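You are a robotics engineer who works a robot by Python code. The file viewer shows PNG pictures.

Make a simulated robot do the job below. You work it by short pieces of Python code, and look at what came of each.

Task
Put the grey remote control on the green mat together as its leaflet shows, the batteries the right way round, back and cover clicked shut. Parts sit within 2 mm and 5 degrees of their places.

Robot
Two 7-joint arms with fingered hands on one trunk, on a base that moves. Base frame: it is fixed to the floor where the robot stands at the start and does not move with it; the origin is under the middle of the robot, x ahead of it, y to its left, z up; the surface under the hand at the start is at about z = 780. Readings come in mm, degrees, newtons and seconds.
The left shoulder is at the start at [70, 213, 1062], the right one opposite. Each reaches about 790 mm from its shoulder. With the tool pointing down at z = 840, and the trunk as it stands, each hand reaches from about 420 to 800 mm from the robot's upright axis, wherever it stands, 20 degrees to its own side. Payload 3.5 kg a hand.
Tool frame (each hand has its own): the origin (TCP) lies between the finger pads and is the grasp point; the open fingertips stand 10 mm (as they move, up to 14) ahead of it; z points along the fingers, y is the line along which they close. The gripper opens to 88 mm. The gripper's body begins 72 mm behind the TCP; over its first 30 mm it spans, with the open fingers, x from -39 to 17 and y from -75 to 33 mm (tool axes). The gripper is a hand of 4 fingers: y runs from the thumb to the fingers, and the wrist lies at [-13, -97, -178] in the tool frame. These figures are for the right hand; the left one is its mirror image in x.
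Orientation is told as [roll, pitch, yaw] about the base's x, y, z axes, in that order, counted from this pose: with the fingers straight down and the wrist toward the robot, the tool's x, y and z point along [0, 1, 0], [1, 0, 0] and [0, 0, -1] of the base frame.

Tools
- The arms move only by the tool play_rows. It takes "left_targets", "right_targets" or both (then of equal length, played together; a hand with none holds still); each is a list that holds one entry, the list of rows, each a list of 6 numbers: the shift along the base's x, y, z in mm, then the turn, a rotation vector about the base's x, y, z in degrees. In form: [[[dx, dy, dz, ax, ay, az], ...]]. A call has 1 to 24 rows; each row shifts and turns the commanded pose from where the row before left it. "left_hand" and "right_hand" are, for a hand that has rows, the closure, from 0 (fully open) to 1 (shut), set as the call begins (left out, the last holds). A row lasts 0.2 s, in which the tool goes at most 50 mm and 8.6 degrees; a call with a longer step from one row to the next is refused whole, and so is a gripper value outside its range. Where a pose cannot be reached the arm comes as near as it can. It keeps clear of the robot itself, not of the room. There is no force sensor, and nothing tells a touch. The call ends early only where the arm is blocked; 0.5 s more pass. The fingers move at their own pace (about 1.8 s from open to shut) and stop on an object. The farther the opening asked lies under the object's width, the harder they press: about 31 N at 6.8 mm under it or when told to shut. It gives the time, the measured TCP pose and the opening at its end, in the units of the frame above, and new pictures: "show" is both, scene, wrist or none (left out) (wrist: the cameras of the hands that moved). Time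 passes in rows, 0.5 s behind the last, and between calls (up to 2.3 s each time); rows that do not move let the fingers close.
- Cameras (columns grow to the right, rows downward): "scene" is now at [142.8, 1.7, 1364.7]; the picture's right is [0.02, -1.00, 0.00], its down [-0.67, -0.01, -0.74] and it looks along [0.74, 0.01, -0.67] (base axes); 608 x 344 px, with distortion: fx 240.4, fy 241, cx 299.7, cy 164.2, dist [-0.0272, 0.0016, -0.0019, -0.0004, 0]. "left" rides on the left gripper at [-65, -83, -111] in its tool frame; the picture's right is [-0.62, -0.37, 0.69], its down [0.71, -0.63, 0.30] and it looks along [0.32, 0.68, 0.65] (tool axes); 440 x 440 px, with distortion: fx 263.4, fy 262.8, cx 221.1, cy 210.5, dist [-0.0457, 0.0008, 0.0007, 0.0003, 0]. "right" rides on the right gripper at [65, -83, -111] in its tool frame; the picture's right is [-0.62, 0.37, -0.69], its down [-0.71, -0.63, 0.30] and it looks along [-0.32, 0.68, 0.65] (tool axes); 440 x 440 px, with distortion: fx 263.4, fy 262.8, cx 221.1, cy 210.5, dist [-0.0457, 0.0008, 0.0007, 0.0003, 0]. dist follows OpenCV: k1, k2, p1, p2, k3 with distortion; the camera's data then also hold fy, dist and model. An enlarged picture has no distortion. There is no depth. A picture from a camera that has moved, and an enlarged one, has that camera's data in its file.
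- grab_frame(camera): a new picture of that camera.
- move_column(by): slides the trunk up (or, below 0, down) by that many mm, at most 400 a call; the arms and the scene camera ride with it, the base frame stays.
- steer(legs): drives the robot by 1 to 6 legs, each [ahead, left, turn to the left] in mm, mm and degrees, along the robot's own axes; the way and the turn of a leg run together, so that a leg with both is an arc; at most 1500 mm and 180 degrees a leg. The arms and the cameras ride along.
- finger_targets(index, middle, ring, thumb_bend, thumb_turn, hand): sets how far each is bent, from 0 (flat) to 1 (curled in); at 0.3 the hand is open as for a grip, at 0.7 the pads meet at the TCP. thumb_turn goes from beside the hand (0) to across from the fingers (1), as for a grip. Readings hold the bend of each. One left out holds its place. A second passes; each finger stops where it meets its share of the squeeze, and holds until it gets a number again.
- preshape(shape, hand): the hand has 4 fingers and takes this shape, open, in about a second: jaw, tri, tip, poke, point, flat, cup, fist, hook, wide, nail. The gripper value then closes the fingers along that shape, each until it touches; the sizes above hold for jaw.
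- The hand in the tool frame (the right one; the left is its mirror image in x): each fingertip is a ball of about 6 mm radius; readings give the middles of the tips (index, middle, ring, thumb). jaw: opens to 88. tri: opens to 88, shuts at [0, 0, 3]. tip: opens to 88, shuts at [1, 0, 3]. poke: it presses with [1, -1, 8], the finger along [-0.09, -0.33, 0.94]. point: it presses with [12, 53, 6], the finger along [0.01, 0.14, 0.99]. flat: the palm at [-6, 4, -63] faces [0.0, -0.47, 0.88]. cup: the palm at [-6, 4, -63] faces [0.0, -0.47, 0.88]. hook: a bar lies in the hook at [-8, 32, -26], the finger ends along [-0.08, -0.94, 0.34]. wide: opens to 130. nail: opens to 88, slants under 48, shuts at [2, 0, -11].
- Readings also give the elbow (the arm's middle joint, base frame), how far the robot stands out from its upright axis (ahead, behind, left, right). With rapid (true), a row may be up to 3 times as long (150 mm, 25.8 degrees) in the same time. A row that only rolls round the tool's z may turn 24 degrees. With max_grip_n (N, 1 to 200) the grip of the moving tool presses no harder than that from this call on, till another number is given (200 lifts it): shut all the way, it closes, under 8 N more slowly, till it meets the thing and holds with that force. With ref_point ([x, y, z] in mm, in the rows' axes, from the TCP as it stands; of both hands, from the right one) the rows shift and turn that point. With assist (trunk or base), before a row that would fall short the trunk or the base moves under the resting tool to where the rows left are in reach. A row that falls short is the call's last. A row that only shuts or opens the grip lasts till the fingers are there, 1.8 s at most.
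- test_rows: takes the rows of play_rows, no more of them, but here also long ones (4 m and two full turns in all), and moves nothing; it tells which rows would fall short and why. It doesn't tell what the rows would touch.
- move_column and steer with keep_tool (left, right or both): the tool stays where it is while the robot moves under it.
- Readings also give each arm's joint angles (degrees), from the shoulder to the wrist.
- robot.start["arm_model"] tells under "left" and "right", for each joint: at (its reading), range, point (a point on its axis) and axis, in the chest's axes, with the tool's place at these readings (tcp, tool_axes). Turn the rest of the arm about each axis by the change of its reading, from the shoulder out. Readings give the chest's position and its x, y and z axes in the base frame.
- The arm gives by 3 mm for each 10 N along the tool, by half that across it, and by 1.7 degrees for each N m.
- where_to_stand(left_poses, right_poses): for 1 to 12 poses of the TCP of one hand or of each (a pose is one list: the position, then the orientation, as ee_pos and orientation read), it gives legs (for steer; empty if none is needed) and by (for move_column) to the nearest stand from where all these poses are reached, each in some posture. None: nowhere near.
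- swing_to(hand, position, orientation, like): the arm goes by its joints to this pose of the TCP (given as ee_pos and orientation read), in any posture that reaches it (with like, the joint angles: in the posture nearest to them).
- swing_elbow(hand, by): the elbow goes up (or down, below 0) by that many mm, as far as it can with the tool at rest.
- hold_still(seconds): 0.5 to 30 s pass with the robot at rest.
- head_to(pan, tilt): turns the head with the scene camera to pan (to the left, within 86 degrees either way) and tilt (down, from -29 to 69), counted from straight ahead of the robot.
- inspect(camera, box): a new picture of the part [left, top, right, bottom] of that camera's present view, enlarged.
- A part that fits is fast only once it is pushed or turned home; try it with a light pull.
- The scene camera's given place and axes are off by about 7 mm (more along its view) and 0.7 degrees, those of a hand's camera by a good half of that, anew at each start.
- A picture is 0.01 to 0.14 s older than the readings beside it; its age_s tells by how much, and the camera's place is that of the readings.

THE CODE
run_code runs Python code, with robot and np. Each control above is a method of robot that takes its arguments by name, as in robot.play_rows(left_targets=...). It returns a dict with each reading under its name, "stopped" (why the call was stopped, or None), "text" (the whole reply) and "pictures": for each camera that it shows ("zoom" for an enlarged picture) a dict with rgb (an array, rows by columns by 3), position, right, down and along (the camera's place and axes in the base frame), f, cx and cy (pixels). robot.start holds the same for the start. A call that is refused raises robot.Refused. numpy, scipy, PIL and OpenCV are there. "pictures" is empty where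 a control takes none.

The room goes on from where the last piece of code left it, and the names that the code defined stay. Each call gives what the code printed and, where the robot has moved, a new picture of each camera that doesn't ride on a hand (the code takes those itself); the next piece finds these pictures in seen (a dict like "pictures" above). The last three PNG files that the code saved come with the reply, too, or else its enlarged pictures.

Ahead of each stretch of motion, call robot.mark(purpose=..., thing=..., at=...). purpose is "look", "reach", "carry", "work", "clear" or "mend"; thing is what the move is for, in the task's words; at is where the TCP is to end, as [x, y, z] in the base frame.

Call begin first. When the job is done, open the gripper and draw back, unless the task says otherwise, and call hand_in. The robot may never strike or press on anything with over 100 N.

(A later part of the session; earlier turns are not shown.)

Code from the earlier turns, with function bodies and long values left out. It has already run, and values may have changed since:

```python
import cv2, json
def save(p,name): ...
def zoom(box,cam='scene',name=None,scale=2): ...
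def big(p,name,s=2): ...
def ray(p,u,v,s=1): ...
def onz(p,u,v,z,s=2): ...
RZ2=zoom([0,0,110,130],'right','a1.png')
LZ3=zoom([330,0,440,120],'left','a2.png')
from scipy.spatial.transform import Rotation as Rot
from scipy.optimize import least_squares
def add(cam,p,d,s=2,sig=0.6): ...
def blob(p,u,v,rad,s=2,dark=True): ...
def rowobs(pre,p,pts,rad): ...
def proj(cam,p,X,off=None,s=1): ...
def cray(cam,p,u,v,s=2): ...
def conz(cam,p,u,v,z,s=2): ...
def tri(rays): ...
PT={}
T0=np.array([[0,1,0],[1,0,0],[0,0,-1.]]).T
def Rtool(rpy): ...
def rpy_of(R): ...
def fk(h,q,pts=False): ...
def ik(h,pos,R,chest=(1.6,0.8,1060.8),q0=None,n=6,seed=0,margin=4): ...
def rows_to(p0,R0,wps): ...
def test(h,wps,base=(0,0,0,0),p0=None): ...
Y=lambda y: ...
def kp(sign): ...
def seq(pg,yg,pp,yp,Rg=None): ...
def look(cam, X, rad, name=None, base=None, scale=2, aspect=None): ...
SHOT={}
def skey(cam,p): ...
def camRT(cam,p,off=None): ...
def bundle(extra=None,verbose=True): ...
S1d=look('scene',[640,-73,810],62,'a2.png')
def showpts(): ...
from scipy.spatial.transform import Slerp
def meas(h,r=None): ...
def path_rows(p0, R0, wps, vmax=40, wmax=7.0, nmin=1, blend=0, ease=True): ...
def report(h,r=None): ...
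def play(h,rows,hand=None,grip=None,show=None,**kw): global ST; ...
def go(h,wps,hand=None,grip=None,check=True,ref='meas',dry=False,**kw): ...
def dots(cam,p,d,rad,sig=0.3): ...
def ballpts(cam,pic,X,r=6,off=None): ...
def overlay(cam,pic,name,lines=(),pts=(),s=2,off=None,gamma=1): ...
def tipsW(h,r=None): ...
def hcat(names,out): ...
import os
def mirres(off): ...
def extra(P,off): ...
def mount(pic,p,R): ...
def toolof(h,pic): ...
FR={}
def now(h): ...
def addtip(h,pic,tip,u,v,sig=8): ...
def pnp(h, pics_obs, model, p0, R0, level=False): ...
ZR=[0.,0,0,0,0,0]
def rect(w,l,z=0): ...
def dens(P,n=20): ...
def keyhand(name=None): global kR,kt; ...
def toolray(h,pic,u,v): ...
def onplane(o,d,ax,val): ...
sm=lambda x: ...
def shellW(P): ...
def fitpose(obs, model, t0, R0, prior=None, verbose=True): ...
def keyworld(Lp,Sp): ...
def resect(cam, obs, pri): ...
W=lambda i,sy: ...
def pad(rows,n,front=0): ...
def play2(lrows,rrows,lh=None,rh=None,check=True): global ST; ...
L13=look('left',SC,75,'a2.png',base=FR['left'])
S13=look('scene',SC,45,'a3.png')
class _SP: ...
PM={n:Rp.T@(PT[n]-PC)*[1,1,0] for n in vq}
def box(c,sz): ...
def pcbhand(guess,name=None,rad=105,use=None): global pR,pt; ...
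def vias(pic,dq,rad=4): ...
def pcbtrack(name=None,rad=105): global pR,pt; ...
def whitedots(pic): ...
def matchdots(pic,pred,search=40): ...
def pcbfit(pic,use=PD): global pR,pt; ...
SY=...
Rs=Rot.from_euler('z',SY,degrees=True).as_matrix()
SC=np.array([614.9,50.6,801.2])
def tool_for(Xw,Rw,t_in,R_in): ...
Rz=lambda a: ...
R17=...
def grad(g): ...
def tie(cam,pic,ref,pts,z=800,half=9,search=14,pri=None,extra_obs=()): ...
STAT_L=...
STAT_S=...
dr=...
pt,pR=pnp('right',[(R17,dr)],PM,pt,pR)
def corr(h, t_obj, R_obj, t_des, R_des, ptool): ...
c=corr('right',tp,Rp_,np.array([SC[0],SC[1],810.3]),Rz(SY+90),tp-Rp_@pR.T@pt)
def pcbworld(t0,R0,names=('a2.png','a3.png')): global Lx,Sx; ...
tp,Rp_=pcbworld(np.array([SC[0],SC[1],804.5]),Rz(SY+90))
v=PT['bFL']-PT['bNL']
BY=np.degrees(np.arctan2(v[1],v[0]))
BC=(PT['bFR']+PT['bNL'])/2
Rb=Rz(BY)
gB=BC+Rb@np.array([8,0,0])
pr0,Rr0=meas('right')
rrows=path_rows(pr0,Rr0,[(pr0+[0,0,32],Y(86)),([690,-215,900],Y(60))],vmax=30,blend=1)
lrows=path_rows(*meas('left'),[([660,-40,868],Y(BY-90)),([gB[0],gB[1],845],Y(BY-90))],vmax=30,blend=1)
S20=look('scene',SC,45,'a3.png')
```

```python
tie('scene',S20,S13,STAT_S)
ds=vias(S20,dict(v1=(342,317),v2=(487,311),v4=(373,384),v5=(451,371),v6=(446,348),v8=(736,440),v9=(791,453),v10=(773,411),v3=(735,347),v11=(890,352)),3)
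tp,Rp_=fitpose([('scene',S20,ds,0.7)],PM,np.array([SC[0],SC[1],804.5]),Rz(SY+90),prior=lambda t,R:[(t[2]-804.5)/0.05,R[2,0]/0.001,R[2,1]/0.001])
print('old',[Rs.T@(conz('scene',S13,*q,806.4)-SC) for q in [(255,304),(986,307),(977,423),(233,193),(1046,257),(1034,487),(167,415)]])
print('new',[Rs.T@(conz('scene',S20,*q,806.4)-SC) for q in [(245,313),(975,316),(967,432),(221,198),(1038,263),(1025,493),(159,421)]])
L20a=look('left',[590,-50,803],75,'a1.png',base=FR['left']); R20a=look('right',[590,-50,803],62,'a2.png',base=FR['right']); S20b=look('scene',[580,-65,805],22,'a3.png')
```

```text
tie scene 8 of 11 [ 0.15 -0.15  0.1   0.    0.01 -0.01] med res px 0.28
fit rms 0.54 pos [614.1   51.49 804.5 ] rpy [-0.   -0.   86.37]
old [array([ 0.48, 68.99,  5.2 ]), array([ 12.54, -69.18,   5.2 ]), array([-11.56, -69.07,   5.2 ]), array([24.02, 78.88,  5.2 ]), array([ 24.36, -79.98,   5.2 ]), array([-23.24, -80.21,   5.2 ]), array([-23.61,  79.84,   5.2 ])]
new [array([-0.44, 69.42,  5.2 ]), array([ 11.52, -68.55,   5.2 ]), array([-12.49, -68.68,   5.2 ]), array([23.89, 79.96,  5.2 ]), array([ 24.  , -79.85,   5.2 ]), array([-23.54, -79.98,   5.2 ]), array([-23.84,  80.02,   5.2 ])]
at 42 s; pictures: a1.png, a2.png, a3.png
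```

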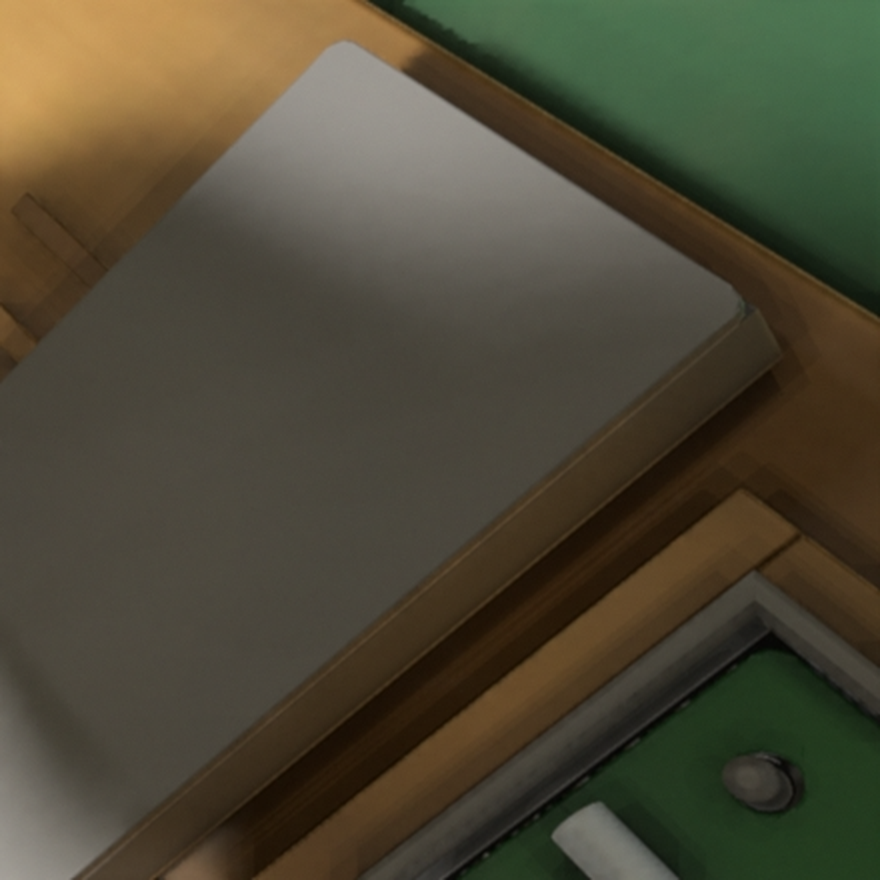

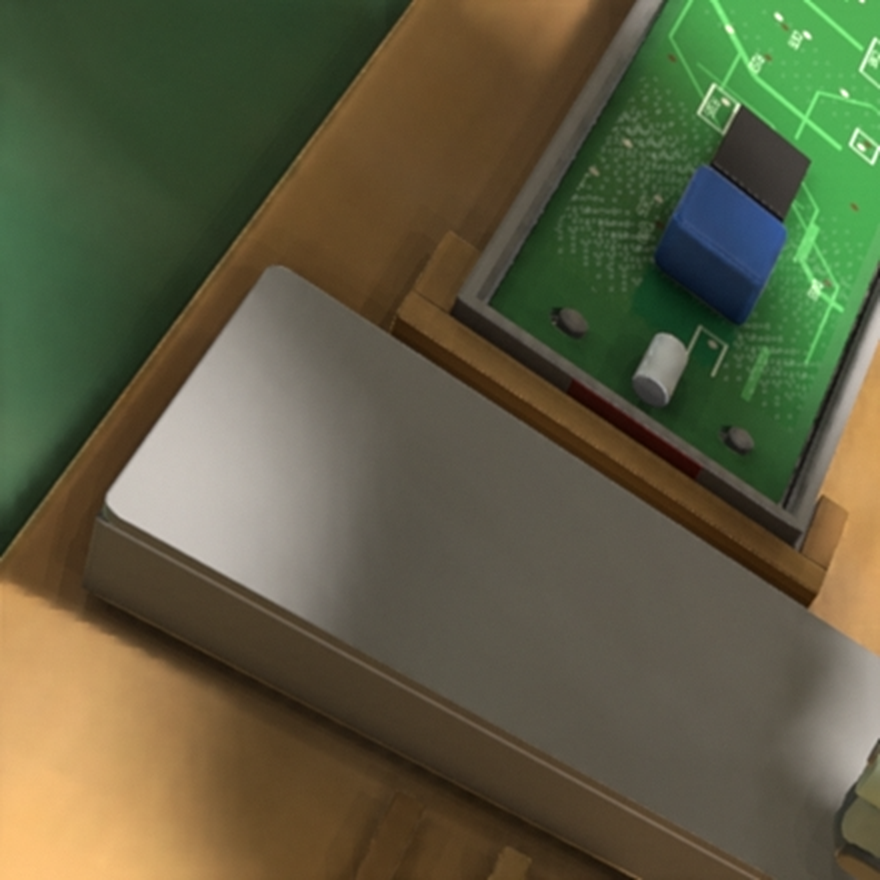

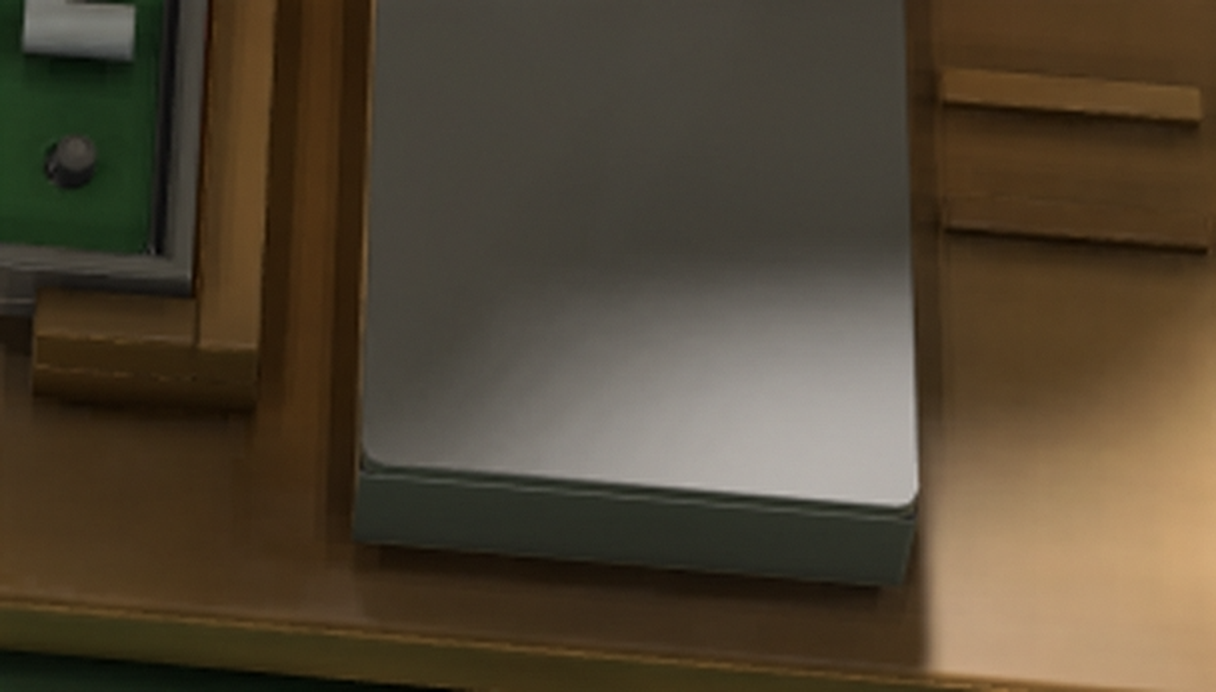

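```python
SC=np.array([614.75,50.8,801.2])
pc,Rc=toolof('left',FR['left']); print(pc,rpy_of(Rc))
pm=(pc+meas('left')[0])/2
robot.mark(purpose='reach',thing='back of the remote control',at=[654,-71,806])
play('left',path_rows(pm,Rc,[([gB[0],gB[1],806.0],Y(BY-90))],vmax=14))
p,R=now('left'); print(p,rpy_of(R)); big(FR['left'],'a1.png'); S21=look('scene',[650,-70,805],40,'a2.png')
```

```text
[654.03 -70.24 846.06] [ -0.09  -0.01 -93.57]
left [654.2, -70.4, 804.7] [0.3, 0.1, -93.7] open 64.8 stop None t 43.7
  tips [[-7.1, 37.4, 4.0], [7.5, 36.6, 3.3], [20.6, -5.3, -45.9], [-0.7, -36.6, 3.2]] q [112.5, 1.1, 34.7, 76.1, -5.2, -34.3, -78.6]
[657.48 -72.73 804.94] [  0.21   0.1  -93.72]
at 44 s; pictures: scene, a1.png, a2.png
```

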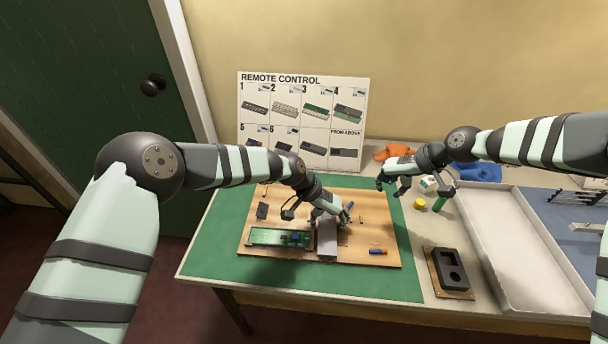

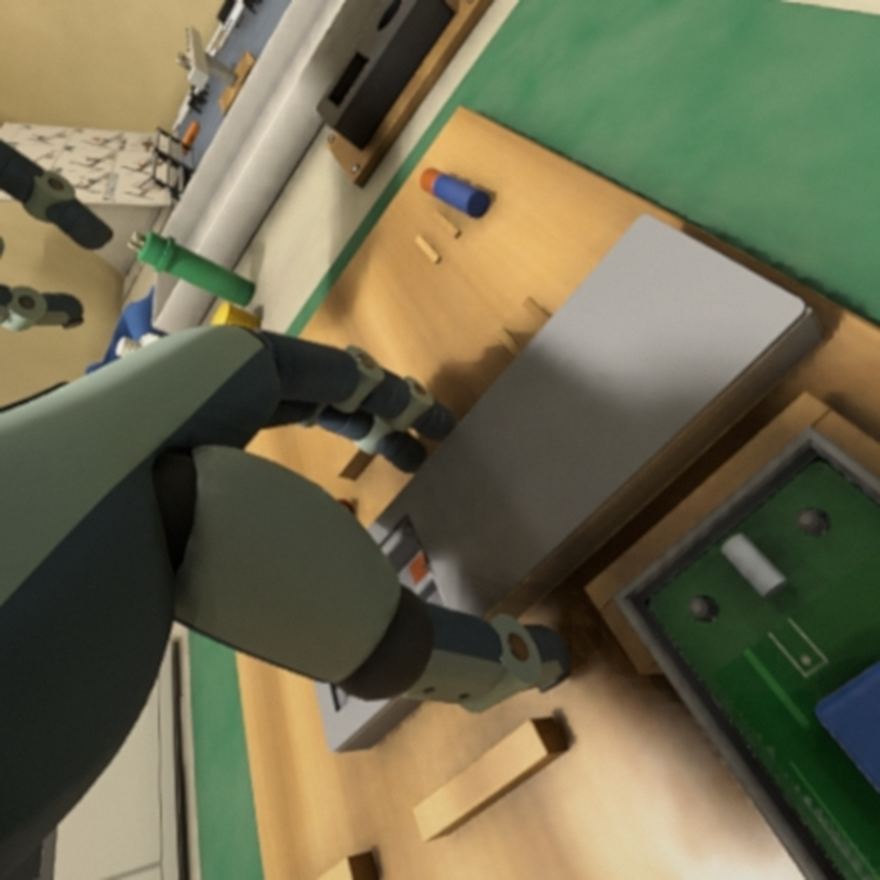

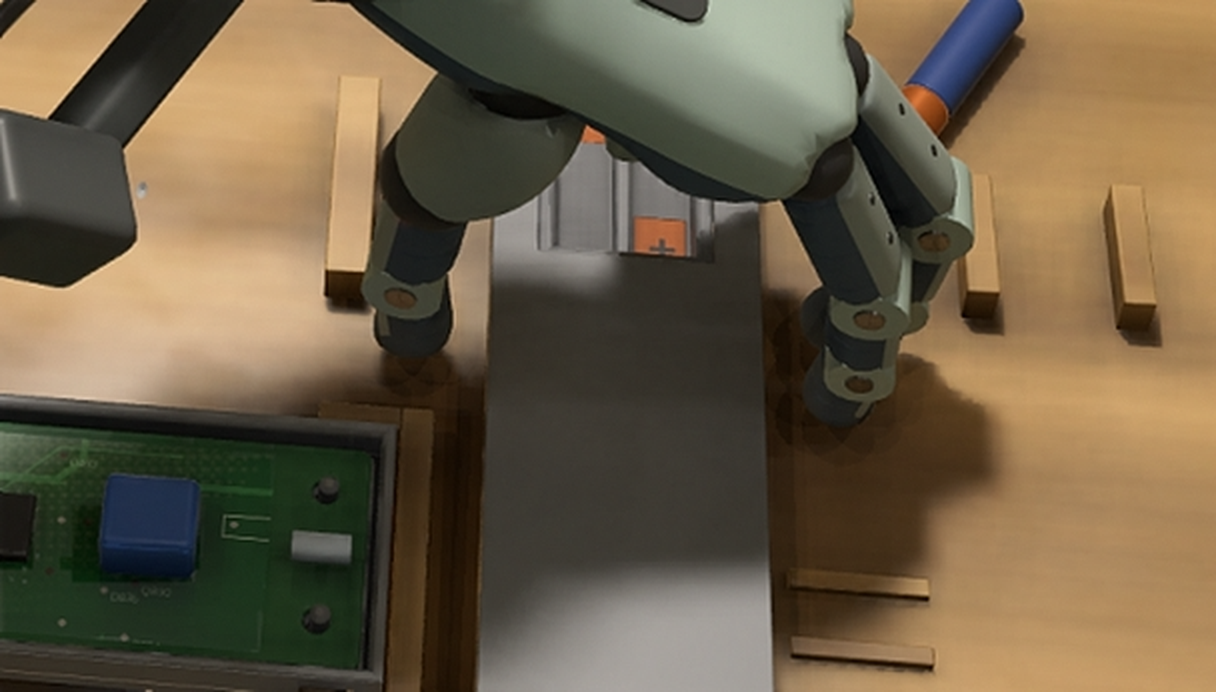

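```python
play('left',[ZR,ZR],hand=1.0,grip=15)
robot.mark(purpose='carry',thing='back of the remote control',at=[615,59,822])
play('left',[[0,0,4,0,0,0],[0,0,9,0,0,0],[0,0,9,0,0,0]])
p,R=now('left'); print(p,rpy_of(R)); L22=look('left',p+R@[-25,0,0],150,'a1.png',base=FR['left']); S22=look('scene',[640,-70,825],62,'a2.png'); now('right'); R22=look('right',[645,-70,825],100,'a3.png',base=FR['right'])
```

```text
left [654.3, -70.3, 804.8] [0.3, 0.1, -93.7] open 42.5 stop None t 45.4
  tips [[-6.1, 22.5, 2.4], [7.2, 23.2, 2.7], [21.4, -5.6, -47.8], [-0.3, -31.7, 2.4]] q [112.6, 1.1, 34.7, 76.1, -5.2, -34.2, -78.6]
left [654.3, -70.9, 826.2] [0.3, 0.1, -93.7] open 41.3 stop None t 46.5
  tips [[-7.3, 23.0, 3.9], [7.9, 22.8, 3.3], [21.1, -5.4, -54.1], [-1.1, -31.7, 3.0]] q [115.4, 1.7, 35.5, 77.2, -4.9, -35.7, -77.3]
[656.58 -72.46 827.83] [  0.31   0.12 -93.59]
at 47 s; pictures: scene, a1.png, a2.png, a3.png
```

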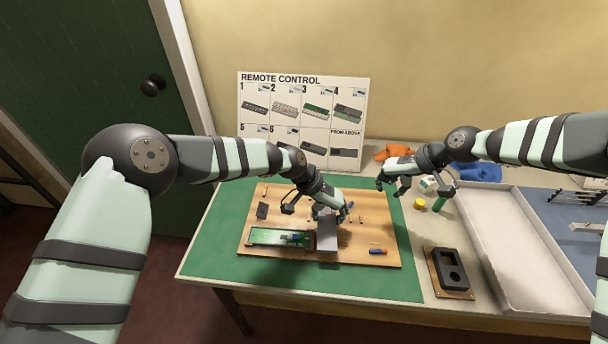

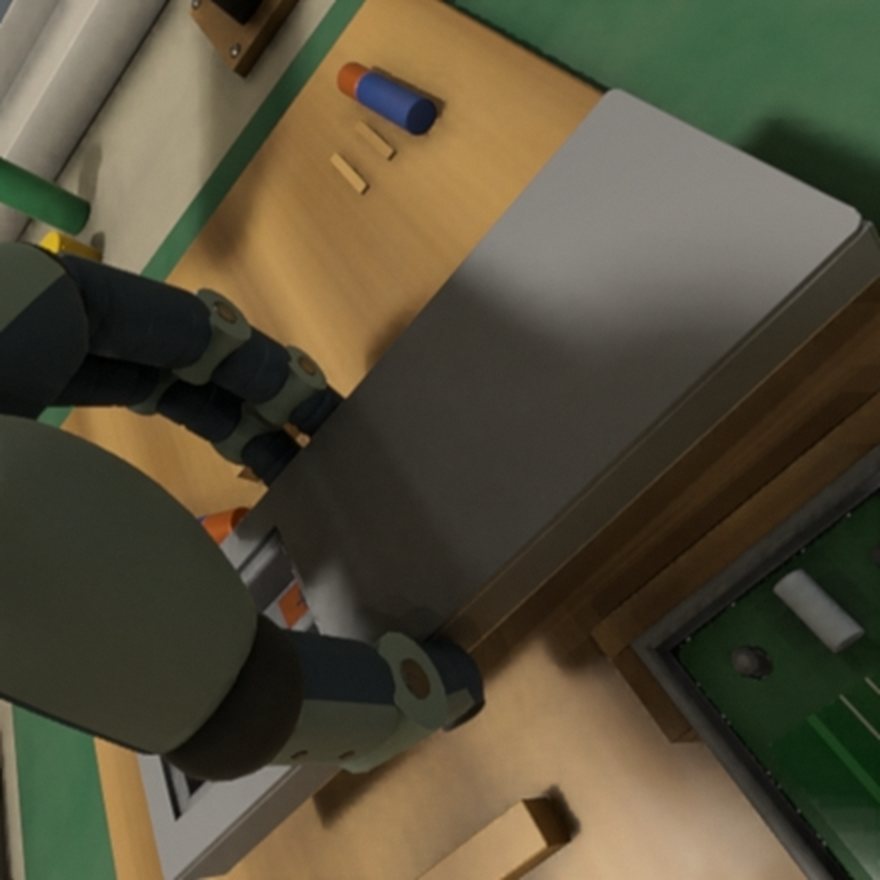

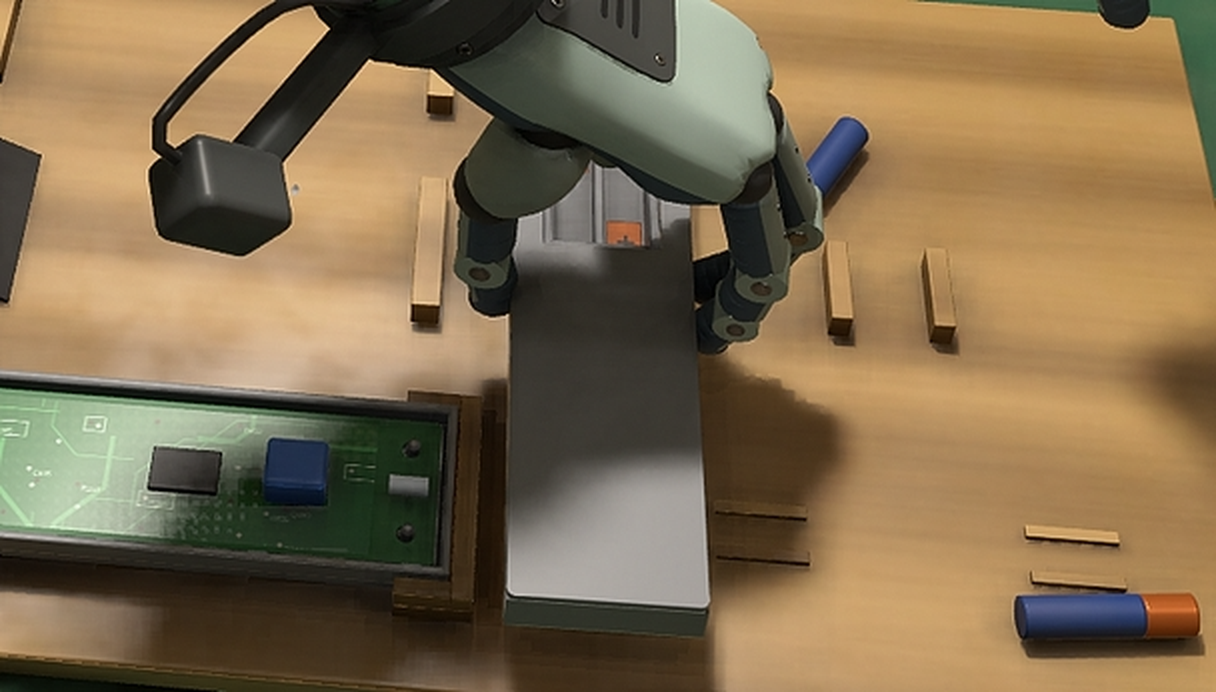

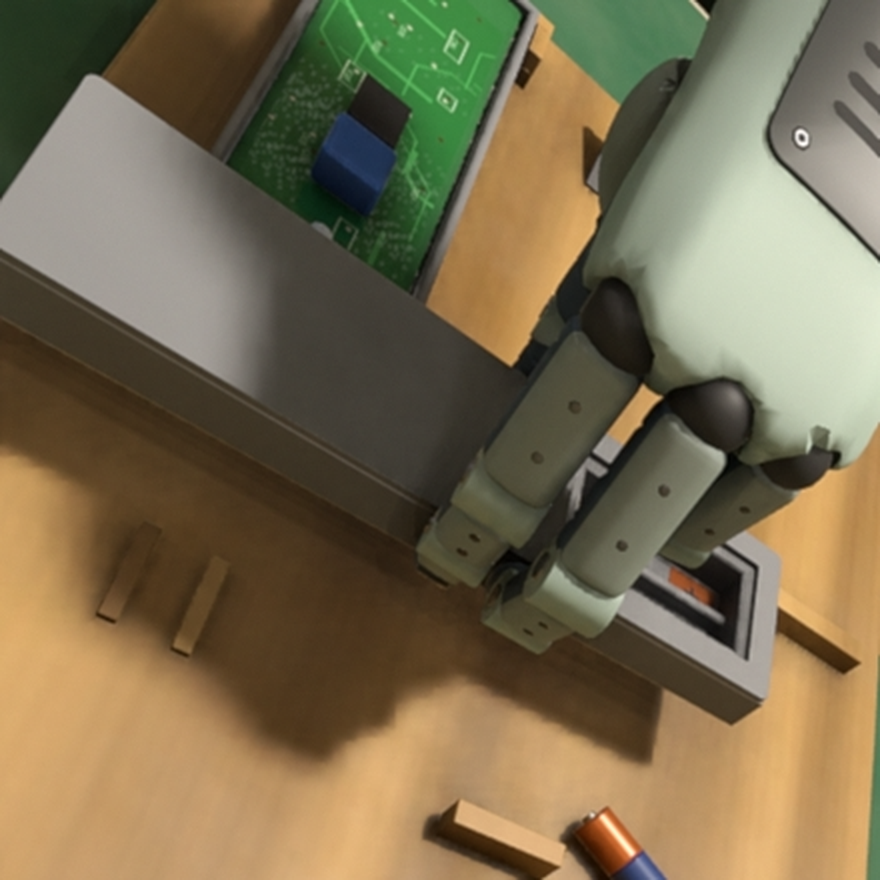

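```python
from scipy.ndimage import map_coordinates
def edgepts(cam,pic,segs,t,Rm,search,off=None,n=14,thr=0.012):
    a=np.log(cv2.GaussianBlur(pic['rgb'].astype(np.float32),(0,0),0.7)+12); out=[]
    for A,B in segs:
        A=np.array(A,float);B=np.array(B,float)
        for s_ in np.linspace(0,1,n):
            m=A+(B-A)*s_; q=proj(cam,pic,t+Rm@m,off); q2=proj(cam,pic,t+Rm@(m+(B-A)*0.01),off); d=(q2-q)/np.linalg.norm(q2-q); nn=np.array([-d[1],d[0]])
            if not(2<q[0]<a.shape[1]-3 and 2<q[1]<a.shape[0]-3): continue
            k=np.arange(-search-1,search+1.01,0.25); P=q[None,None]+k[:,None,None]*nn+np.arange(-2,3)[None,:,None]*d
            prof=np.stack([map_coordinates(a[...,c],[P[...,1],P[...,0]],order=1,mode='nearest').mean(1) for c in range(3)],1)
            g=np.linalg.norm(prof[8:]-prof[:-8],axis=1)/2; kk=k[4:-4]; gw=g*np.exp(-0.5*(kk/search)**2); i=gw.argmax()
            while 0<i<len(g)-1 and max(g[i-1],g[i+1])>g[i]: i+=1 if g[i+1]>g[i-1] else -1
            if g[i]<thr or i==0 or i==len(g)-1: continue
            out.append((m,q+nn*(kk[i]+0.25*0.5*(g[i-1]-g[i+1])/(g[i-1]-2*g[i]+g[i+1]-1e-9)),nn))
    return out
def edgefit(views,t,Rm,searches=(8,4,2.5),prior=None,verbose=True):
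    for sr in searches:
        E=[(c,p,edgepts(c,p,sg,t,Rm,sr)) for c,p,sg in views]; E=[(c,p,np.array([e[0] for e in L]),np.array([e[1] for e in L]),np.array([e[2] for e in L])) for c,p,L in E if L]
        R0=Rm
        def res(x):
            R=Rot.from_rotvec(x[3:]).as_matrix()@R0
            r=[((proj(c,p,M@R.T+x[:3])-Q)*N).sum(1)/0.3 for c,p,M,Q,N in E]
            if prior: r.append(np.array(prior(x[:3],R)))
            return np.concatenate(r)
        s=least_squares(res,np.r_[t,0,0,0],loss='cauchy',f_scale=1.5,x_scale=[1,1,1,.02,.02,.02]); t=s.x[:3]; Rm=Rot.from_rotvec(s.x[3:]).as_matrix()@R0
    if verbose: print('edgefit n',[len(e[2]) for e in E],'med px',round(float(np.median(np.abs(s.fun))*0.3),2),'pos',t,'rpy',Rot.from_matrix(Rm).as_euler('xyz',degrees=True))
    return t,Rm
def segs_over(cam,pic,name,segs,t,Rm,gamma=0.7): overlay(cam,pic,name,[np.array(s_,float)@Rm.T+t for s_ in segs],gamma=gamma)
print({n:Rb.T@(PT[n]-BC) for n in('bayFL','bayFR','bayNL','bayNR','plus','plus2','bFL','bFR','bNL')})
# wall heights while it lay on the wood
def on_model_plane(cam,pic,q,t,Rm,ax,val):
    o,d=cray(cam,pic,*q); return onplane(Rm.T@(o-t),Rm.T@d,ax,val)
print([on_model_plane('scene',S20b,q,BC,Rb,0,-80) for q in[(353,540),(908,585),(359,470),(916,514),(640,484)]])
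print([on_model_plane('scene',S1d,q,BC,Rb,0,-80) for q in[(510,632),(707,647)]])
```

```text
{'bayFL': array([73.09, 15.86, -0.02]), 'bayFR': array([ 73.06, -15.85,   0.01]), 'bayNL': array([21.5 , 15.65,  0.  ]), 'bayNR': array([ 21.77, -15.82,   0.02]), 'plus': array([ 62.46,   6.97, -12.78]), 'plus2': array([ 32.63,  -7.47, -12.75]), 'bFL': array([79.74, 23.93, -0.  ]), 'bFR': array([ 79.98, -23.93,   0.  ]), 'bNL': array([-79.98,  23.93,  -0.  ])}
[array([-80.  ,  23.42, -13.42]), array([-80.  , -24.76, -12.93]), array([-80.  ,  23.55,  -0.67]), array([-80.  , -24.07,  -0.06]), array([-80.  ,  -0.43,   1.1 ])]
[array([-80.  ,  23.48, -13.04]), array([-80.  , -24.7 , -12.07])]
at 47 s; pictures: none, as the robot has not moved
```

```python
PCBt,PCBR=tp.copy(),Rp_.copy()
dq=vias(R20a,dict(v5=(779,17),v6=(807,36),v7=(731,30),v12=(726,102),v8=(627,143),v9=(595,171),v11=(712,344),v2=(844,93)),4)
print(R20a['position'],R22['position'])
resect('right',[(R20a,PCBt+PCBR@PM[n],dq[n],1.0) for n in dq]+[(R20a,PT['bNL'],(275,260),3)],[1,1,1,.1,.1,.1])
SHOT[skey('right',R22)]=SHOT[skey('right',R20a)]
tie('scene',S22,S1d,[(415,270,801),(449,145,801),(397,545,803),(475,563,803),(718,467,795),(810,475,795),(1028,493,795),(1121,501,795),(932,297,801),(836,290,801)])
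p,R=toolof('left',L22)
t0=BC+[0,4.4,22]; 
vS=[([-79,-22,0],[-79,22,0]),([-80,-22,-14],[-80,22,-14]),([-76,24,0],[-10,24,0]),([-76,-24,0],[-20,-24,0])]
vR=[([-77,24,0],[-5,24,0]),([-80,-18,0],[-80,20,0]),([-75,-24,-14],[-10,-24,-14]),([45,-24,-14],[78,-24,-14]),([80,-22,0],[80,20,0])]
tb,Rb_=edgefit([('scene',S22,vS),('right',R22,vR)],t0,Rb,searches=(10,6,3))
segs_over('scene',S22,'a1.png',vS+vR,tb,Rb_); segs_over('right',R22,'a2.png',vS+vR,tb,Rb_); segs_over('left',L22,'a3.png',vS+vR,tb,Rb_)
```

```text
[ 591.  -255.6 1011.2] [ 591.  -255.8 1011.2]
resect right [ 0.32  0.86 -0.04 -0.17 -0.02  0.01] res [-0.6  0.   0.5 -0.6 -1.6  0.2 -0.2  1.4  1.3  0.2  1.1  0.3  0.3  1.1
  0.  -0.5 -2.3 -4.8]
tie scene 6 of 10 [-0.02 -0.1   0.07  0.01  0.    0.01] med res px 0.23
edgefit n [56, 65] med px 0.46 pos [646.38 -67.85 830.48] rpy [ 2.03 -0.37 -2.74]
at 47 s; pictures: a1.png, a2.png, a3.png
```

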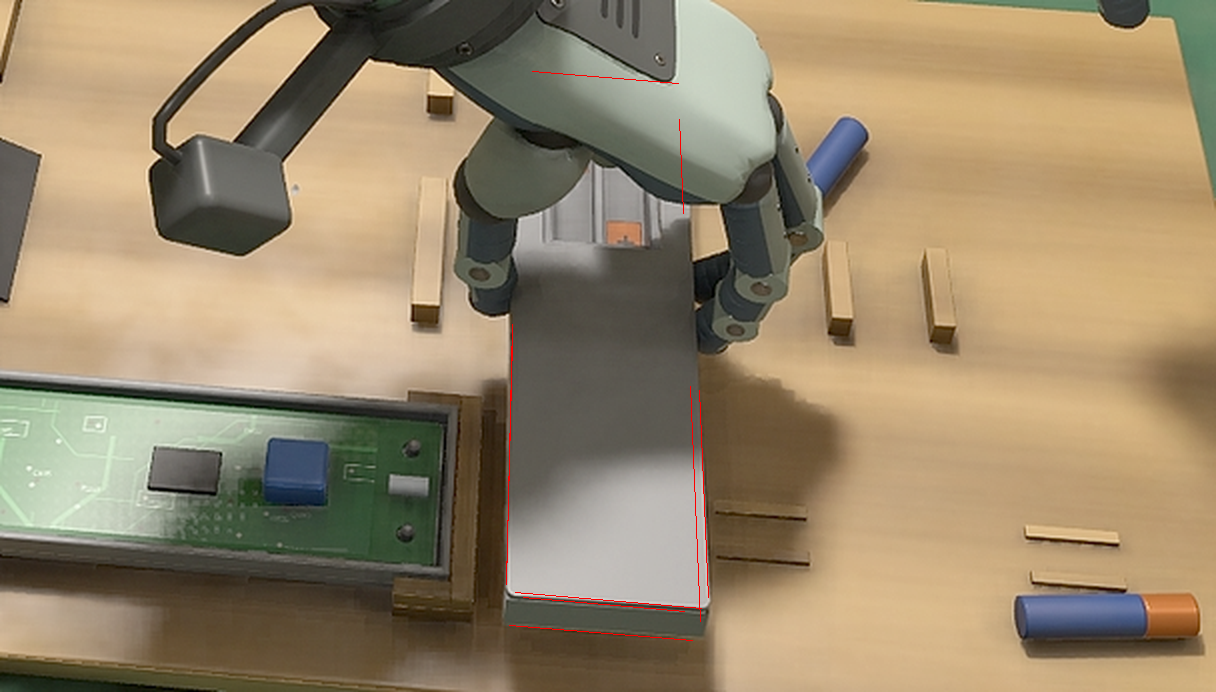

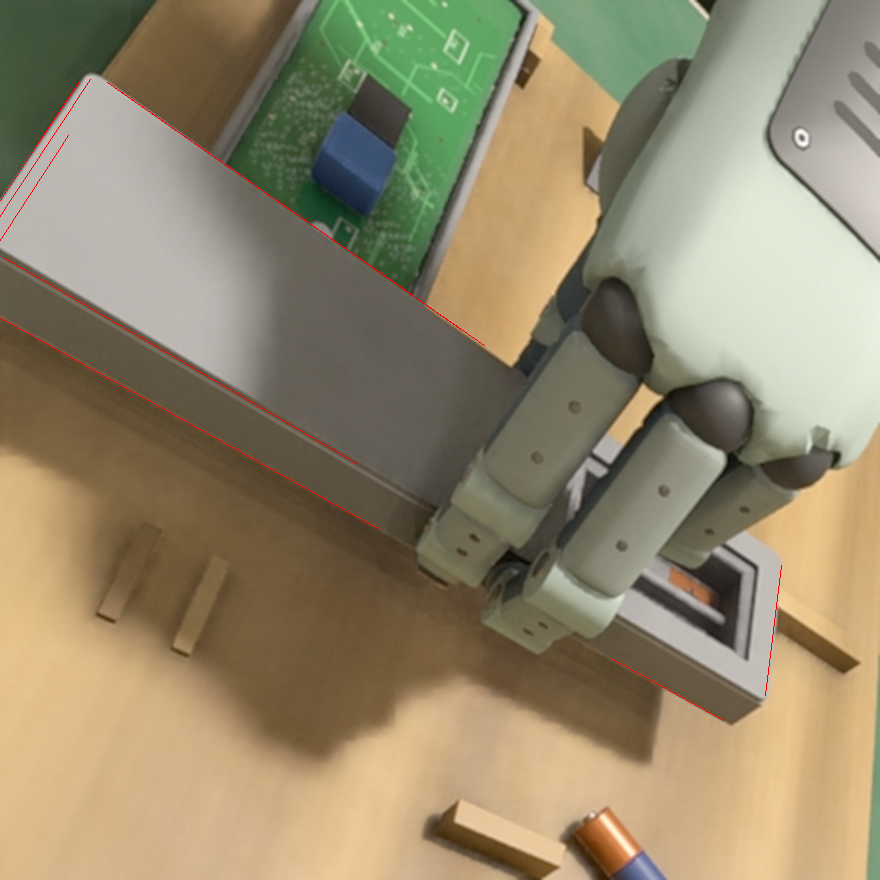

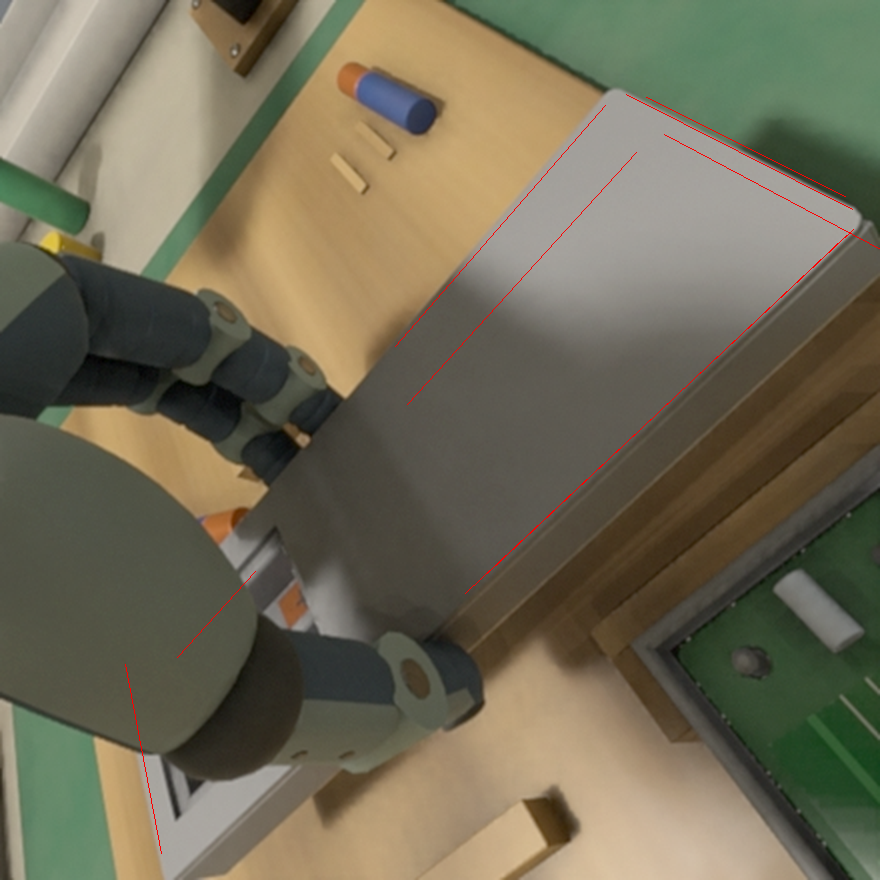

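```python
def backsegs(a,b,A,B,h):
    return dict(tN=([-a,-21,0],[-a,21,0]),tF=([a,-21,0],[a,21,0]),tL=([-76,b,0],[76,b,0]),tR=([-76,-b,0],[76,-b,0]),
                wN=([-A,-22,-h],[-A,22,-h]),wF=([A,-22,-h],[A,22,-h]),wL=([-78,B,-h],[78,B,-h]),wR=([-78,-B,-h],[78,-B,-h]))
def sub(s,f0,f1): A,B=np.array(s[0],float),np.array(s[1],float); return (A+(B-A)*f0,A+(B-A)*f1)
views0=[('scene',S1d,['tN','tF','tL','tR','wN']),('right',R20a,[('tL',0,.4),'tN',('tR',0,.4),('wR',0,.4)]),('left',LZ3,['tF','tR','tL','wL']),('right',RZ2,['tF',('tL',.3,1),('tR',.5,1),('wR',.5,1)]),('left',L13,['tN',('tR',0,.4),('tL',0,.6)])]
def mk(keys,S): return [S[k] if isinstance(k,str) else sub(S[k[0]],k[1],k[2]) for k in keys]
x=np.array([BC[0],BC[1],BC[2],BY,79.6,23.6,80,24,14])
for sr in(4,2.5):
    S=backsegs(*x[4:]); E=[]
    for c,pic,keys in views0:
        for k in keys:
            kk=k if isinstance(k,str) else k[0]; sg=mk([k],S)[0]
            for m,q,nn in edgepts(c,pic,[sg],x[:3],Rz(x[3]),sr):
                A_,B_=np.array(S[kk][0]),np.array(S[kk][1]); E.append((c,pic,kk,np.linalg.norm(m-A_)/np.linalg.norm(B_-A_),q,nn))
    def res(x):
        S=backsegs(*x[4:]); R=Rz(x[3])
        return np.r_[[(proj(c,p,x[:3]+R@(np.array(S[k][0])*(1-f)+np.array(S[k][1])*f))-q)@nn/0.3 for c,p,k,f,q,nn in E],(x[6]-80)/.1,(x[7]-24)/.1]
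    s=least_squares(res,x,loss='cauchy',f_scale=1.5); x=s.x; print(x,np.median(np.abs(s.fun))*0.3)
BS=backsegs(*x[4:]); BH=x[8]; BC=x[:3].copy()
vS=mk(['tN','wN',('tL',0,.4),('tR',0,.4)],BS); vR=mk([('tL',0,.45),('tN',.15,1),('wR',0,.4),('wR',.8,1),'tF',('tR',.05,.4),('tR',.8,1)],BS)
tb,Rb_=edgefit([('scene',S22,vS),('right',R22,vR)],tb,Rz(-2.74),searches=(5,3,2))
vL=mk(['tN',('tR',0,.48),('tL',0,.48),('wL',.05,.48),('tF',.5,1),('tL',.8,1)],BS)
SHOT.pop(skey('left',L22),None)
tl,Rl_=edgefit([('left',L22,vL)],tb,Rb_,searches=(8,4,2.5))
segs_over('left',L22,'a3.png',vL,tl,Rl_)
p,R=toolof('left',L22); bt,bR=R.T@(tl-p),R.T@Rl_; print(bt,Rot.from_matrix(Rz(-90)@T0@bR).as_euler('xyz',degrees=True))
```

```text
[646.73 -70.44 808.77  -3.43  80.17  23.92  80.68  24.13  13.5 ] 0.2520077262861885
[646.73 -70.43 808.76  -3.45  80.17  23.91  80.62  24.08  13.61] 0.2238943570254863
edgefit n [46, 86] med px 0.21 pos [646.73 -67.85 830.7 ] rpy [ 1.03  0.15 -2.62]
edgefit n [83] med px 0.21 pos [648.38 -66.24 832.54] rpy [ 1.12  1.17 -3.01]
[-8.55 -5.7  -4.74] [1.   1.47 0.57]
at 47 s; pictures: a3.png
```

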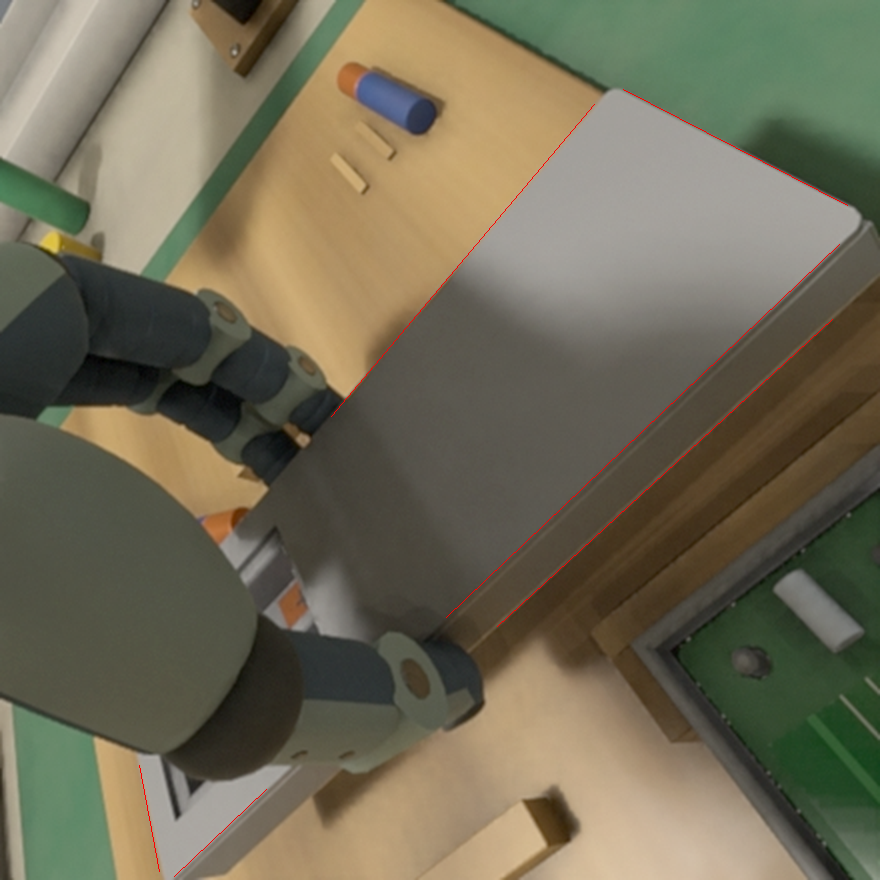

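```python
p0=np.array([655.4,-71.7,827.0]); R0_=Rtool([0.3,0.11,-93.65])
bt,bR=R0_.T@(tb-p0),R0_.T@Rb_
pT,RT=tool_for([SC[0],SC[1],827.5],Rz(SY+90),bt,bR); print(pT,rpy_of(RT))
n=15; t=np.arange(1,n+1)/n
s=sm(t/0.8); w=np.r_[0.45,0.9,np.ones(9),0.8,0.35,0,0]; sr=np.cumsum(w)/w.sum()
sl=Slerp([0,1],Rot.from_matrix([R0_,RT]))
z=p0[2]+(842-p0[2])*np.sin(np.clip(t/0.2,0,1)*np.pi/2)+(pT[2]-842)*sm((t-0.7)/0.3)
wps=[(np.r_[p0[:2]+(pT[:2]-p0[:2])*s[i],z[i]],sl(min(1,sr[i])).as_matrix()) for i in range(n)]
rows=rows_to(p0,R0_,wps); print(np.abs(rows).max(0))
tt=robot.test_rows(left_targets=[rows])['text']; print(tt)
def views23():
    global Sx,Rx,Lx
    Sx=look('scene',SC+[0,0,10],45,'a1.png'); now('right'); Rx=look('right',SC+[0,-40,10],62,'a2.png',base=FR['right']); p,R=now('left'); Lx=look('left',p+R@[-25,0,5],160,'a3.png',base=FR['left'])
if 'every row' in tt:
    play('left',rows); views23()
```

```text
[618.83  59.4  823.89] [ 0.46 -0.92 -4.73]
[ 4.53 16.24  7.5   0.06  0.08  7.73]
every row is in reach
left fingertips at the last pose, as now bent (base frame): [[641.0, 51.0, 821.0], [642.0, 66.0, 822.0], [614.0, 81.0, 879.0], [587.0, 61.0, 821.0]]
left [619.6, 60.6, 826.6] [0.6, -1.1, -4.8] open 40.9 stop None t 50.0
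  tips [[-7.3, 23.0, 3.9], [7.9, 22.8, 3.3], [21.7, -2.5, -54.5], [0.2, -31.9, 3.2]] q [132.0, 6.3, 37.9, 121.0, 38.6, 20.8, 8.5]
at 50 s; pictures: scene, a1.png, a2.png, a3.png
```

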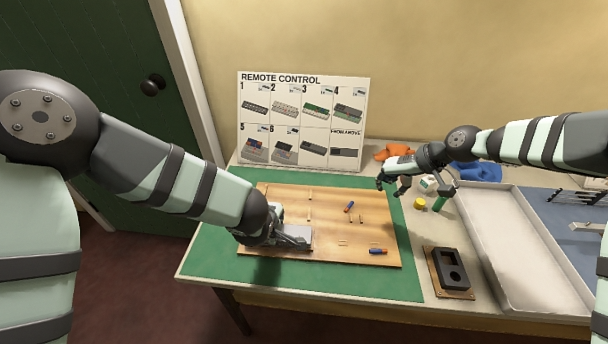

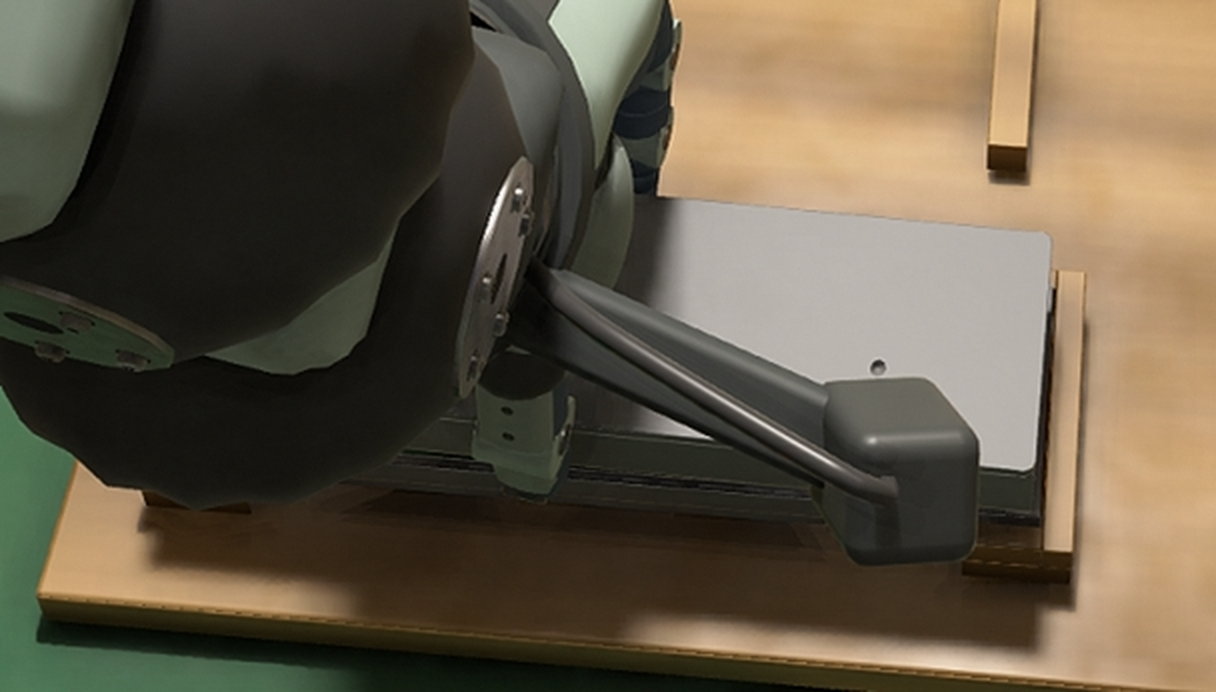

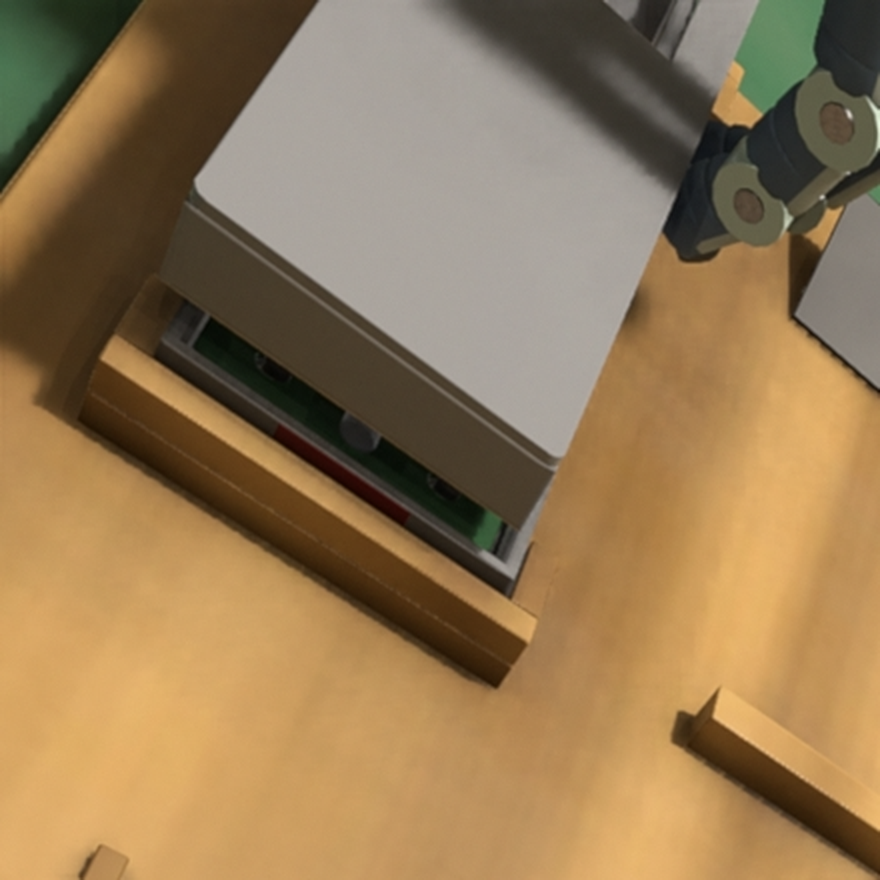

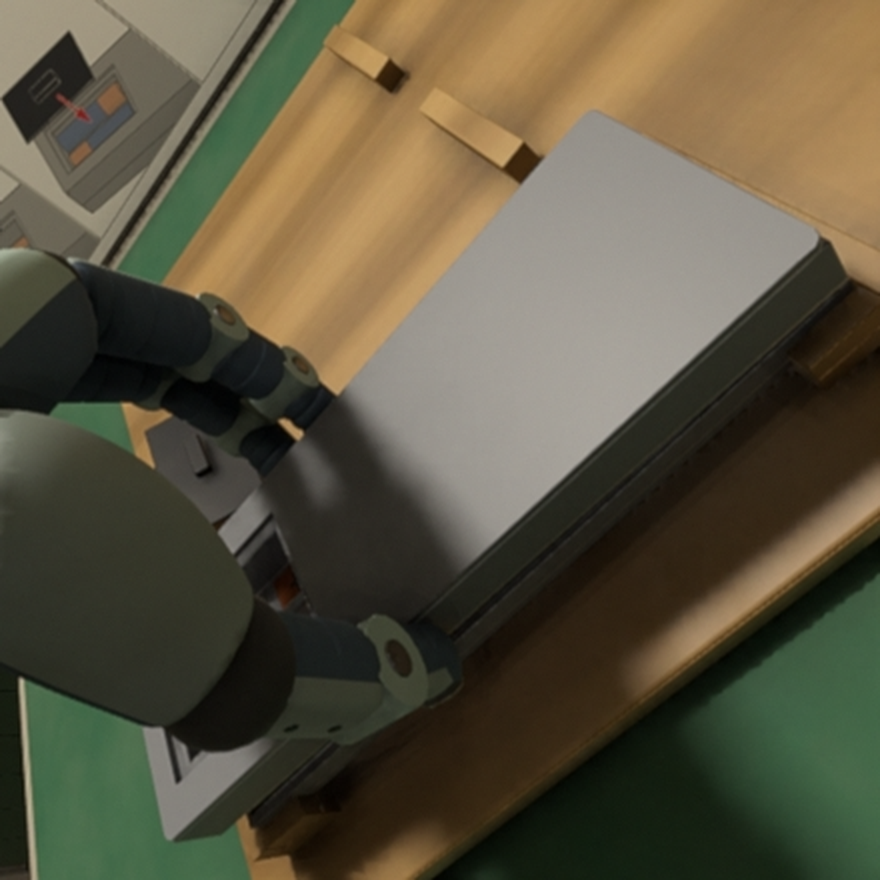

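```python
S23,R23,L23=Sx,Rx,Lx
tie('scene',S23,S13,STAT_S)
STAT_R=[(452,232,803),(397,315,803),(848,510,803),(828,496,803),(825,570,803),(480,250,803)]
tie('right',R23,R20a,STAT_R); print(SHOT[skey('right',R20a)],R23['position'],R20a['position'])
L23a=look('left',shellW([-24,-70,5]),45,base=FR['left']); L23b=look('left',shellW([-24,75,8]),45,base=FR['left'])
rim=[dens(shellW(rect(48,160,z))) for z in(5.2,)]
# cradle corners from the scene picture
CR={n:conz('scene',S13,*q,z) for n,q,z in [('nrT',(1063,524),803.0),('nrB',(1062,551),793.1),('nriT',(955,514),803.0),('nriB',(954,541),793.1),('nlT',(131,446),803.0),('nlB',(138,474),793.1),('nliT',(239,453),803.0),('nliB',(245,478),793.1)]}
print({n:Rs.T@(CR[n]-SC) for n in CR})
overlay('left',L23a,'b1.png',rim,list(CR.values()),gamma=0.45); overlay('left',L23b,'b2.png',rim,list(CR.values()),gamma=0.45); hcat(['b1.png','b2.png'],'a1.png'); os.remove('b1.png'); os.remove('b2.png')
vS=mk(['tN',('tR',0,.42),('tL',.36,.46),('tL',0,.04)],BS); vR=mk([('tL',0,.35),'tN','wN',('tR',0,.75)],BS)
tb,Rb_=edgefit([('scene',S23,vS),('right',R23,vR)],np.array([SC[0],SC[1],829]),Rz(SY+90),searches=(9,5,2.5))
print('shell frame',Rs.T@(tb-SC))
tl,Rl_=edgefit([('left',L23,vL)],tb,Rb_,searches=(8,4,2.5)); p,R=toolof('left',L23); print(R.T@(tl-p),Rot.from_matrix(Rz(-90)@T0@R.T@Rl_).as_euler('xyz',degrees=True))
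overlay('right',R23,'a2.png',rim+[np.array(s_)@Rb_.T+tb for s_ in vR],gamma=.7)
```

```text
tie scene 4 of 11 [ 0.05 -0.12 -0.01  0.01  0.01  0.01] med res px 0.16
tie right 2 of 6 [ 3.18 -0.84 -0.85  0.44  0.14 -0.06] med res px 1.47
[ 0.32  0.86 -0.04 -0.17 -0.02  0.01] [ 590.9 -255.6 1011.3] [ 591.  -255.6 1011.2]
{'nrT': array([-27.94, -86.03,   1.8 ]), 'nrB': array([-27.98, -86.27,  -8.1 ]), 'nriT': array([-27.8 , -66.44,   1.8 ]), 'nriB': array([-27.85, -66.46,  -8.1 ]), 'nlT': array([-28.34,  85.66,   1.8 ]), 'nlB': array([-28.54,  85.83,  -8.1 ]), 'nliT': array([-27.89,  65.54,   1.8 ]), 'nliB': array([-27.51,  65.81,  -8.1 ])}
edgefit n [54, 28] med px 0.21 pos [613.29  50.45 828.27] rpy [-1.11 -0.26 85.4 ]
shell frame [-1.43 -0.44 27.07]
edgefit n [84] med px 0.14 pos [611.89  52.78 830.94] rpy [-0.31  0.76 84.98]
[-8.09 -5.72 -4.58] [ 0.65  1.44 -0.24]
at 50 s; pictures: a1.png, a2.png
```

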